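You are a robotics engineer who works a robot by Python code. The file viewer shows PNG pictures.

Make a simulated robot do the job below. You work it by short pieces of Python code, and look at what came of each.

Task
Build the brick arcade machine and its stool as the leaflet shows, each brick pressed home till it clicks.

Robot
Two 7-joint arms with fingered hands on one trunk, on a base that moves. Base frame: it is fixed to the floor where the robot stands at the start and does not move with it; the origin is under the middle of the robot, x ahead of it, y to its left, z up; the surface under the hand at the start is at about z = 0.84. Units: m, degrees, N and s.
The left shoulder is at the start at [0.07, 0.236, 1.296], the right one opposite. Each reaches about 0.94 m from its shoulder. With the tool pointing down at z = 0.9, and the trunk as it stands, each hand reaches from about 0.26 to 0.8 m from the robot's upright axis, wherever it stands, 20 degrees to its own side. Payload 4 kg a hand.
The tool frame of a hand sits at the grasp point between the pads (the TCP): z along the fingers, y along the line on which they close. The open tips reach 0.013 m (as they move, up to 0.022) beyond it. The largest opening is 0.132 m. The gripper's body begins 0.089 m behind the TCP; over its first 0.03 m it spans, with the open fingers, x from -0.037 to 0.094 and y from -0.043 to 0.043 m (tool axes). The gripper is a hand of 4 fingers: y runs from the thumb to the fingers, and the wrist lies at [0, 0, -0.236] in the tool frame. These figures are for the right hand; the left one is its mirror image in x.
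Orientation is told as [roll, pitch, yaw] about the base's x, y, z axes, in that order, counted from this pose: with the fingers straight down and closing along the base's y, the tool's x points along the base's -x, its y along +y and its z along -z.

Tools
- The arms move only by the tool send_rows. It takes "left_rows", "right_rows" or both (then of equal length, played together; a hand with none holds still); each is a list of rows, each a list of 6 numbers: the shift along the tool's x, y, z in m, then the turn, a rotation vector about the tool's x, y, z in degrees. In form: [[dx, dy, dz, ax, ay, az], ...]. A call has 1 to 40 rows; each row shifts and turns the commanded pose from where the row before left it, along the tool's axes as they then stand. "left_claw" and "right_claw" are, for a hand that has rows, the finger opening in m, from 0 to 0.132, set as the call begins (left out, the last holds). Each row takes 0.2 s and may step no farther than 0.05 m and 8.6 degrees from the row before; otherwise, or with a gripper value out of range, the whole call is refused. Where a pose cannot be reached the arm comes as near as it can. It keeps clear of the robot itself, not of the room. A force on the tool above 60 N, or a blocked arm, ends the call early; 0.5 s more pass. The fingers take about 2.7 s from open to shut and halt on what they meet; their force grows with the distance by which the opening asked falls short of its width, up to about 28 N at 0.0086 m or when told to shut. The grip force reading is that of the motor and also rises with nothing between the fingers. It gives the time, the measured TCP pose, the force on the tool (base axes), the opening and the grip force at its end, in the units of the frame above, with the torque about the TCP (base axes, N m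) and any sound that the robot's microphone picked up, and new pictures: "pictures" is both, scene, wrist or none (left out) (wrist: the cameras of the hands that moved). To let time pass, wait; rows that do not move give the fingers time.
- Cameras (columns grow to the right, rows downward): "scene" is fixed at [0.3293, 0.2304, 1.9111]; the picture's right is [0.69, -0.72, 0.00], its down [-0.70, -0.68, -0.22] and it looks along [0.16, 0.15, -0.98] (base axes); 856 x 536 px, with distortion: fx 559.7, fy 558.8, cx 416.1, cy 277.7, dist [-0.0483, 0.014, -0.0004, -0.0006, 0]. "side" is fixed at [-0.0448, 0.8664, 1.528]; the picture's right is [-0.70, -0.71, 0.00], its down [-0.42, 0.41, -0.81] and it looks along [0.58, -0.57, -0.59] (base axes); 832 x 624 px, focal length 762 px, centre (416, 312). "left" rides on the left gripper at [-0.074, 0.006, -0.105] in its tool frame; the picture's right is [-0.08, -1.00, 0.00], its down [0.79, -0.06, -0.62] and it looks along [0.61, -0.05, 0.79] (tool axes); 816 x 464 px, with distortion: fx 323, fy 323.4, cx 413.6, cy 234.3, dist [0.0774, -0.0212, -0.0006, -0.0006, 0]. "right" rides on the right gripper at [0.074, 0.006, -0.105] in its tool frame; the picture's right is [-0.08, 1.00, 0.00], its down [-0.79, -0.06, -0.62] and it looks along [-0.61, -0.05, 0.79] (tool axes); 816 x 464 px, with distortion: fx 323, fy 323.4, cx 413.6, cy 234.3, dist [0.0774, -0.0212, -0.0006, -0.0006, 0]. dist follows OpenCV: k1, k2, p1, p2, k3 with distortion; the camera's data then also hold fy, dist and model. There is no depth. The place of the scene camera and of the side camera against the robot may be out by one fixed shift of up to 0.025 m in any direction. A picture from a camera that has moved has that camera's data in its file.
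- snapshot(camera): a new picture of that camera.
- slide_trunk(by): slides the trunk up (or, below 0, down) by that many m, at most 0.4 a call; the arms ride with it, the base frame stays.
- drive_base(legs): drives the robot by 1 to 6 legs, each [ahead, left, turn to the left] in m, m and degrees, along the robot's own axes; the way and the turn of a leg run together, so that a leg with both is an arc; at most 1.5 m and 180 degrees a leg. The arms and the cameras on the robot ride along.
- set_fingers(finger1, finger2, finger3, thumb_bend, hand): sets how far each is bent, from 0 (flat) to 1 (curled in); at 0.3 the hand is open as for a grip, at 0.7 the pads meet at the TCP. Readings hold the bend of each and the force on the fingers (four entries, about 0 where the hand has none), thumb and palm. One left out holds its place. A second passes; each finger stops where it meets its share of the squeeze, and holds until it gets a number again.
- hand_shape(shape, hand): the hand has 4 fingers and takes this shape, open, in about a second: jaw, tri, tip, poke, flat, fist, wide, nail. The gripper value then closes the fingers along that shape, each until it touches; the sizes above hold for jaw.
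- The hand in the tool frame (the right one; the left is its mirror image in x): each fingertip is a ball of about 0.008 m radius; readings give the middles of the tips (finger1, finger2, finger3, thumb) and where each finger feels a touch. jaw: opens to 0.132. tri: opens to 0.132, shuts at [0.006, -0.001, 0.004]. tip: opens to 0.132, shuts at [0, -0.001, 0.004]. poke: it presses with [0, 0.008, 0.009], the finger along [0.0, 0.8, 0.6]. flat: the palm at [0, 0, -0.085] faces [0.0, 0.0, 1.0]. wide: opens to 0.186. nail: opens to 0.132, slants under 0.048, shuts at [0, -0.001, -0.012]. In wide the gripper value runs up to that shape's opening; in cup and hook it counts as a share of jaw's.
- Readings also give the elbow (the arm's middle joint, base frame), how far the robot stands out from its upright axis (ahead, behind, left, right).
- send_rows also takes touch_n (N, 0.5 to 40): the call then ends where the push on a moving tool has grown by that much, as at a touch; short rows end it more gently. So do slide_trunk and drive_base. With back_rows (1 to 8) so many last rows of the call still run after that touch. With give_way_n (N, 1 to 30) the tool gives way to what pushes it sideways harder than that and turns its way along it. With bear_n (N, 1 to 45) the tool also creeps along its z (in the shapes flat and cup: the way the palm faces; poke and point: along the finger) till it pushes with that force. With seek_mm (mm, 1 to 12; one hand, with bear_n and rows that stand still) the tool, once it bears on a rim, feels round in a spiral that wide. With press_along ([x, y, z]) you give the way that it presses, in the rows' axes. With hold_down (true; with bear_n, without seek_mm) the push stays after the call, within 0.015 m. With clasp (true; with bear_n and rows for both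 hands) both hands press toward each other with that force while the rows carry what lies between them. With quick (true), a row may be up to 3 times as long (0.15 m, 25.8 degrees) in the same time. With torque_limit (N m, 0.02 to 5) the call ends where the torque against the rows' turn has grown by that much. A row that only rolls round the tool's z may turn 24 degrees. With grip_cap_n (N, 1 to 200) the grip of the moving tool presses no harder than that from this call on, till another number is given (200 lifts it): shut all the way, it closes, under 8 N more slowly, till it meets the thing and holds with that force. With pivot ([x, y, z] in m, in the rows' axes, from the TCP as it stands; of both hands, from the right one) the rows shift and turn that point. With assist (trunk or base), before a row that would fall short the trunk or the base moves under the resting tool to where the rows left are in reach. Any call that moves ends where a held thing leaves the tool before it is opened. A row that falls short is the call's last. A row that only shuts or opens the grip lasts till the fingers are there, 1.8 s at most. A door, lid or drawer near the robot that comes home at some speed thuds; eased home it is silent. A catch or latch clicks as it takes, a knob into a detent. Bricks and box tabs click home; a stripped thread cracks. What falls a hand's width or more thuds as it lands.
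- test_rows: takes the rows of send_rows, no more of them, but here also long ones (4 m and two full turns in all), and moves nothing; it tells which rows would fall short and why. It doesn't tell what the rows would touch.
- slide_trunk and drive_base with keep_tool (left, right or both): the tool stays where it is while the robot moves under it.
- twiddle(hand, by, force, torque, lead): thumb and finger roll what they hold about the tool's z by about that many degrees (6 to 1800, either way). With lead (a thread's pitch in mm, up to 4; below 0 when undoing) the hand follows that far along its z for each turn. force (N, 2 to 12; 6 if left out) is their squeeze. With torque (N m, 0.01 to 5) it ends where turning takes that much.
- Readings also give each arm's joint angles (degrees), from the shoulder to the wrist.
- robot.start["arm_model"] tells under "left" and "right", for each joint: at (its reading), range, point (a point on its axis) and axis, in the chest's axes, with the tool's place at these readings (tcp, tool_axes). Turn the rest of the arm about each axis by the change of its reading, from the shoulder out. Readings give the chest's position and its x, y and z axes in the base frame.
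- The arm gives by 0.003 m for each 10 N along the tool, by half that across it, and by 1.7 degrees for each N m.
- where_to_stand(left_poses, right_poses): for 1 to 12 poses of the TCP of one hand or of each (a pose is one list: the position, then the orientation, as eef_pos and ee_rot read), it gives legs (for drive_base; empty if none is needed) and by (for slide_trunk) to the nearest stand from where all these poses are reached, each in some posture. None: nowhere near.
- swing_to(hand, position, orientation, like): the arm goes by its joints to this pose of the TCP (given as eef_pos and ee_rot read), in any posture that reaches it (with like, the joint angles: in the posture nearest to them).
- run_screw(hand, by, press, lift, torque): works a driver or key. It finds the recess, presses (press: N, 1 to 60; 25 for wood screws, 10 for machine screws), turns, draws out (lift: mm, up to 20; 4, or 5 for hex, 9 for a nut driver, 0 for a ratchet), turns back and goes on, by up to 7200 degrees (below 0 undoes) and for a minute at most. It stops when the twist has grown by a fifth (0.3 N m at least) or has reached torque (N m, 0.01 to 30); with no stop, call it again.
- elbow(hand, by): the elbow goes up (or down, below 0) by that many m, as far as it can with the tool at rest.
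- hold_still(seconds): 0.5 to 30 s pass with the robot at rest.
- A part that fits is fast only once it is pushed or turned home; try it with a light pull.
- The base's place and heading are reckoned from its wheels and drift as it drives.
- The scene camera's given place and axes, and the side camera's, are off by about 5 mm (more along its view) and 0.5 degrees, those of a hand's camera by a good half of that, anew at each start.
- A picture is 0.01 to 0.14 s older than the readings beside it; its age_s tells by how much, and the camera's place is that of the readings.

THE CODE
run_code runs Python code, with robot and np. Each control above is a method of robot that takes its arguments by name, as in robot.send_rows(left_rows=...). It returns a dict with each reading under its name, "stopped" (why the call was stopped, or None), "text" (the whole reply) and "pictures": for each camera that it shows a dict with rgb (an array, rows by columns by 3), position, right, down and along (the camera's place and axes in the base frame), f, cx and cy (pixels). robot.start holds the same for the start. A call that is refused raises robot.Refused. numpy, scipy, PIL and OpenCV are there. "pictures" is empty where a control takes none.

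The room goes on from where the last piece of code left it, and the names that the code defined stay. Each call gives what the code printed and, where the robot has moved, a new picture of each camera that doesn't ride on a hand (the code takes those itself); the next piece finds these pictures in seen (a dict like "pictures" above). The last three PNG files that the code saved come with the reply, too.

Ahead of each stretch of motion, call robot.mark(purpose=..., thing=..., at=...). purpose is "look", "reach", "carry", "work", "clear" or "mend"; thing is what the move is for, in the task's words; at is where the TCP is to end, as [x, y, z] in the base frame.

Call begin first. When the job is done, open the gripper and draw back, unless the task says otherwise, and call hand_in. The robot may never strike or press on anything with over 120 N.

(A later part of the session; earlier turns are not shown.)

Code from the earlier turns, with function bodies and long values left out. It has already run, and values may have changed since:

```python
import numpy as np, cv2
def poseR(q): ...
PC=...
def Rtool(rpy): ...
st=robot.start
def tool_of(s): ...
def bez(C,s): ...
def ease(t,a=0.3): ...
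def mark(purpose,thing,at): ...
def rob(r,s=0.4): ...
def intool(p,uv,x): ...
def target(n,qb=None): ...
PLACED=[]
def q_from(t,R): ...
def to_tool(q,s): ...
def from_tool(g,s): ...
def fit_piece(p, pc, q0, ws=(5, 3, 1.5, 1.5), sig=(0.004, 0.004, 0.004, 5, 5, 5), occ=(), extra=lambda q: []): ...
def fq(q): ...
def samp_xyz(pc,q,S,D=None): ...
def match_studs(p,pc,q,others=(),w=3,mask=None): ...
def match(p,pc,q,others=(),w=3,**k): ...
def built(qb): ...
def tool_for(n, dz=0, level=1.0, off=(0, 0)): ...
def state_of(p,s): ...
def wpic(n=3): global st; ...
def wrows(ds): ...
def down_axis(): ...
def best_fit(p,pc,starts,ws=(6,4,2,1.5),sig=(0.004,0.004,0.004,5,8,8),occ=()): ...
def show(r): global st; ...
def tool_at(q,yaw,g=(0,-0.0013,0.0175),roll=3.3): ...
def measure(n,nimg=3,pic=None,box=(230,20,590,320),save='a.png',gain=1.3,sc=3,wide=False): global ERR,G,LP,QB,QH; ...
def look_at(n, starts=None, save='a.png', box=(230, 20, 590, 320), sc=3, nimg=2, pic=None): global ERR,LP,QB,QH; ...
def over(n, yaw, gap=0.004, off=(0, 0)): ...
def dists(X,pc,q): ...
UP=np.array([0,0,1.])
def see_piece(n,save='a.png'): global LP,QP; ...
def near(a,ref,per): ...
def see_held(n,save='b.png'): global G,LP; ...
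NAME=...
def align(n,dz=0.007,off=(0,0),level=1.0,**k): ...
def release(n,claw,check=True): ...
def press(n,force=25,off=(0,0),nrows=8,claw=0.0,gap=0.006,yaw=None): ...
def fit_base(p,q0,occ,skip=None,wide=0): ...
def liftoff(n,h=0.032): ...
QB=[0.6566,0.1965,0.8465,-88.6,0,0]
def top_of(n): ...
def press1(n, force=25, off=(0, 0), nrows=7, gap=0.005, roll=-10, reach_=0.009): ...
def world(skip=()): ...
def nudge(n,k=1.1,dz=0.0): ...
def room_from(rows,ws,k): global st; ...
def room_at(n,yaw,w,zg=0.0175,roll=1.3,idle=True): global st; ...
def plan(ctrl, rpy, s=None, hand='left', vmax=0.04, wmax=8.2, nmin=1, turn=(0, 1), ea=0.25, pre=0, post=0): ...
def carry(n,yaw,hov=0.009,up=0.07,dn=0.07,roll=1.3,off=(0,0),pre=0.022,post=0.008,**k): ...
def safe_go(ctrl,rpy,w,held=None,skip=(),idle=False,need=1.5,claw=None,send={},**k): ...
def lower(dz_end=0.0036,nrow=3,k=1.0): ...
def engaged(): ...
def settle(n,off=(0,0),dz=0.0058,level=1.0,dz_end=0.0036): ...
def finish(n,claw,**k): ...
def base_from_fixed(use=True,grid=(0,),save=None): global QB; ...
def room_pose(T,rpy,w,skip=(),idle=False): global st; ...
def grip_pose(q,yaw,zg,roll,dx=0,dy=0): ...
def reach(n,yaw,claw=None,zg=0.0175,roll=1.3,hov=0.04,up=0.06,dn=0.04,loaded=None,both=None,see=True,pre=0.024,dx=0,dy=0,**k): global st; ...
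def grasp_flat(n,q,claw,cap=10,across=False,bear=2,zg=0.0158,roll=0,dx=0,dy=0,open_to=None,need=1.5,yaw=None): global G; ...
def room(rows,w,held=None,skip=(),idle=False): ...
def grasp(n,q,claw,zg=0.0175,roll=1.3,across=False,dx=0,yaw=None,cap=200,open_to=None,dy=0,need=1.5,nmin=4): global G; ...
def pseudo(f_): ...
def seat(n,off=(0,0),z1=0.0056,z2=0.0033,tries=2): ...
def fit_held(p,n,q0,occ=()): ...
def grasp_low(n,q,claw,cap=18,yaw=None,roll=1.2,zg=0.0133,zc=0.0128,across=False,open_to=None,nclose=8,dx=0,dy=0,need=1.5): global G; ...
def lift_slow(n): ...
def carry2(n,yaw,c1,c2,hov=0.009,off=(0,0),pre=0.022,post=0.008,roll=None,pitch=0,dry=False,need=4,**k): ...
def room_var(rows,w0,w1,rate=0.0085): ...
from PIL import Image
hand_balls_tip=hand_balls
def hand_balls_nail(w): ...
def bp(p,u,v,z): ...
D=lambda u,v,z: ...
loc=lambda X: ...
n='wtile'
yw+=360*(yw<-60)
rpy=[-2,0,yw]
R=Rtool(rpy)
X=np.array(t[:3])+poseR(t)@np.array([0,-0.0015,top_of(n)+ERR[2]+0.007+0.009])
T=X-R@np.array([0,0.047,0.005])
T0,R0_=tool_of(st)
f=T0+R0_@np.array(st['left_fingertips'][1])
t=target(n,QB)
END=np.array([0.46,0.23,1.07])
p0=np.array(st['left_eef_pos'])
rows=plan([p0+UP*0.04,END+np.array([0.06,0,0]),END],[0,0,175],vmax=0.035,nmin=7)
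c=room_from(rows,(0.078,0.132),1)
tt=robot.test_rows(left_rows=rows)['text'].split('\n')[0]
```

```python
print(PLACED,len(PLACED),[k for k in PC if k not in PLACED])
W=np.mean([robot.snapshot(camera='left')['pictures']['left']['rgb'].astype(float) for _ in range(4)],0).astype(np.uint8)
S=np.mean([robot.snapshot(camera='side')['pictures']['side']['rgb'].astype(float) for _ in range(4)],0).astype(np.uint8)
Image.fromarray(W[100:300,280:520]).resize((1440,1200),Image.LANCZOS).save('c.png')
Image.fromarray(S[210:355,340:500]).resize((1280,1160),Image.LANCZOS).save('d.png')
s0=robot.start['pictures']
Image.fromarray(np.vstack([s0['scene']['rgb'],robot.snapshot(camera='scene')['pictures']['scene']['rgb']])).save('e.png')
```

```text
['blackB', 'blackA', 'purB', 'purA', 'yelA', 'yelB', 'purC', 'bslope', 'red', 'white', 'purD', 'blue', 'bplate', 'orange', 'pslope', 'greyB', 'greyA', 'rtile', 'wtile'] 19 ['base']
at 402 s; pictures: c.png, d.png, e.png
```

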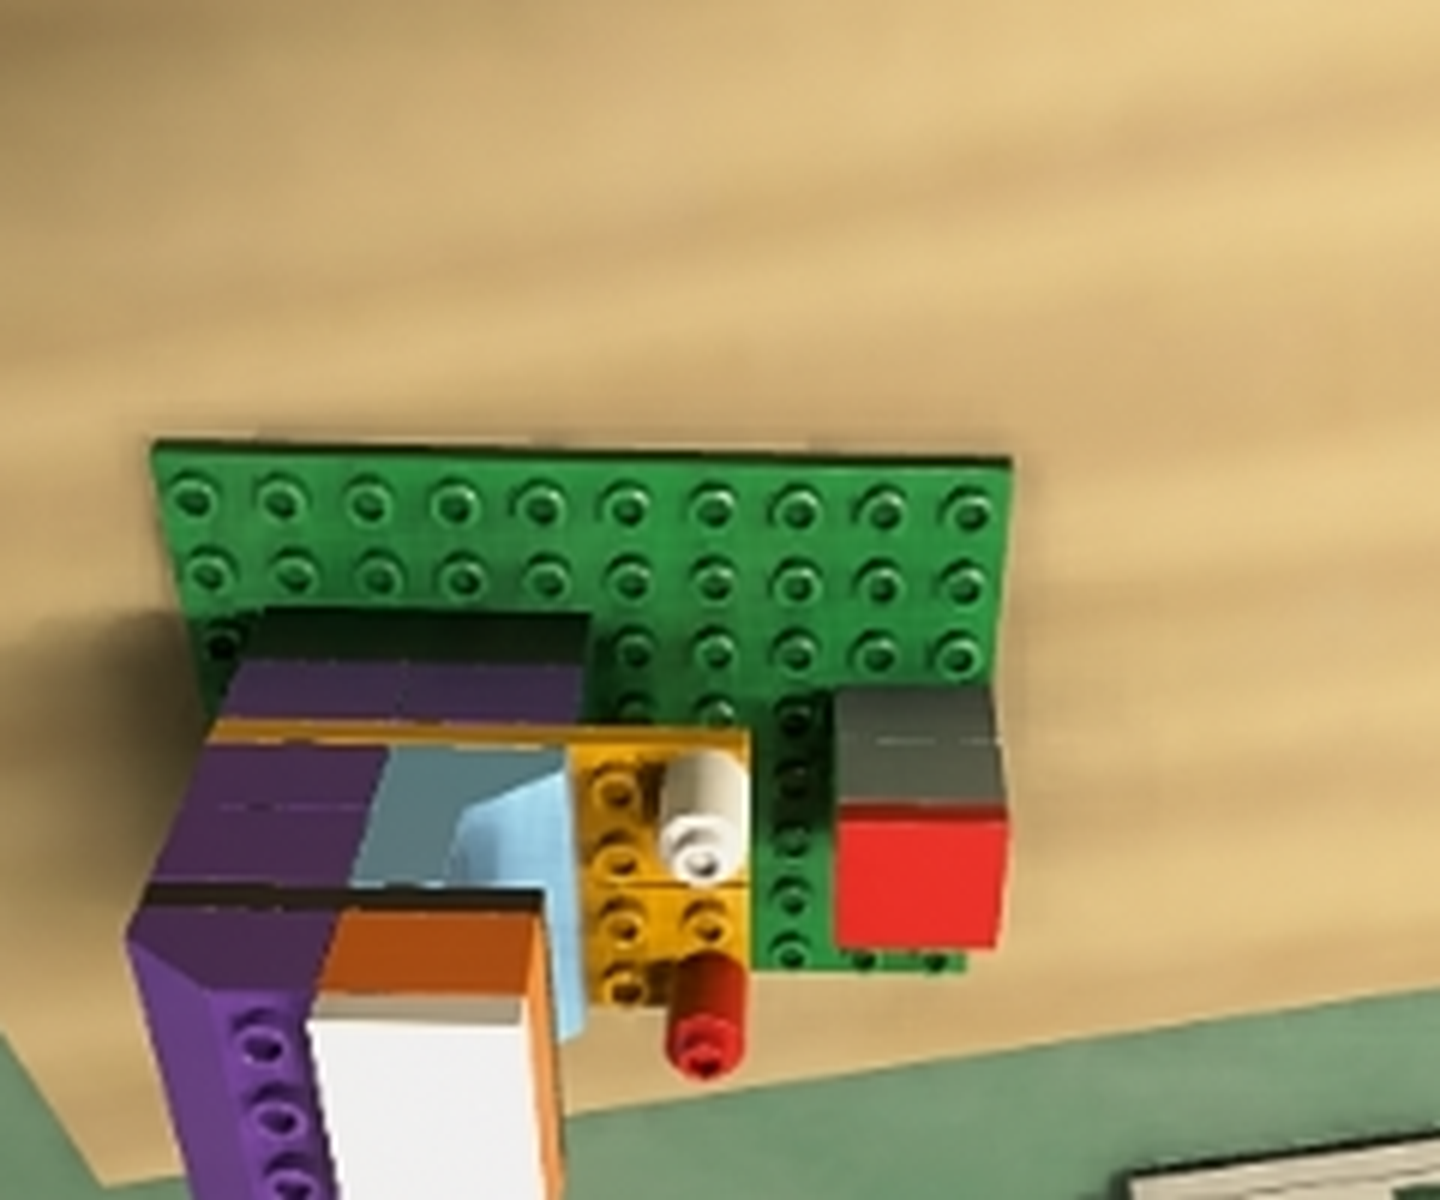

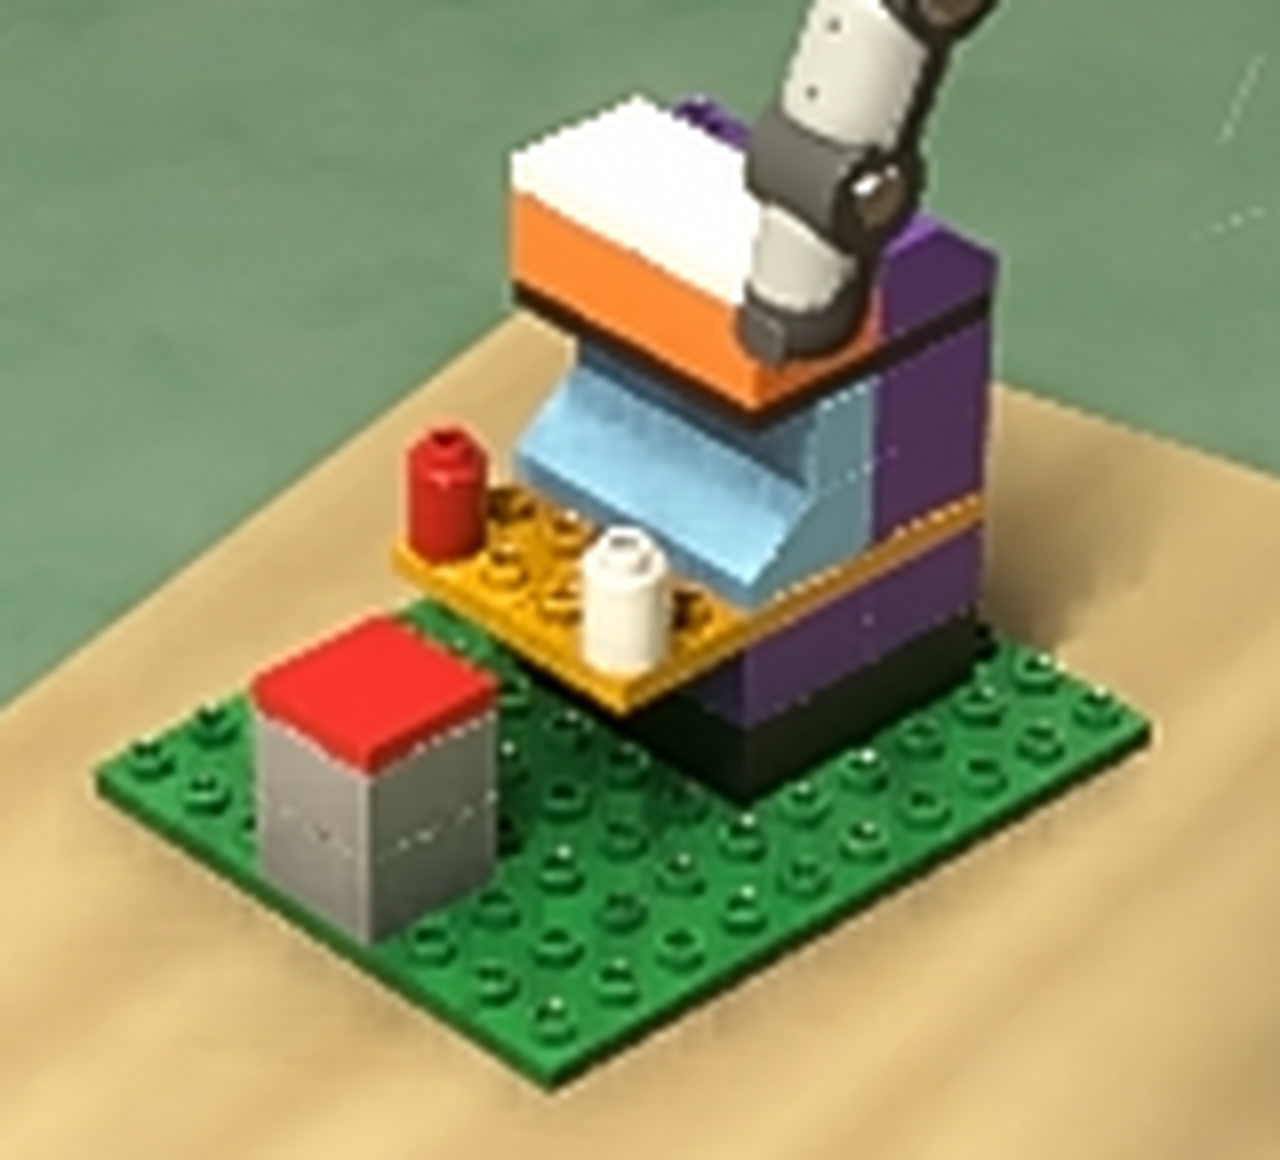

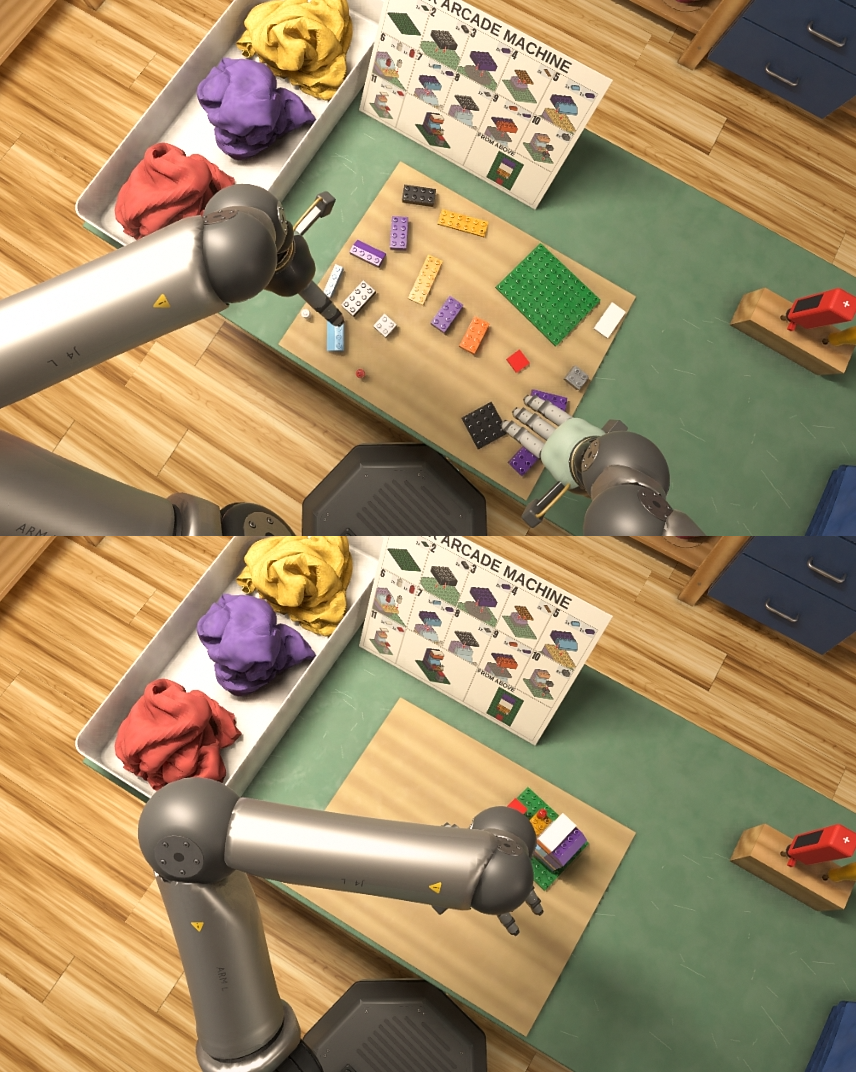

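Request:
hand_in()

```text
Handed in.
```

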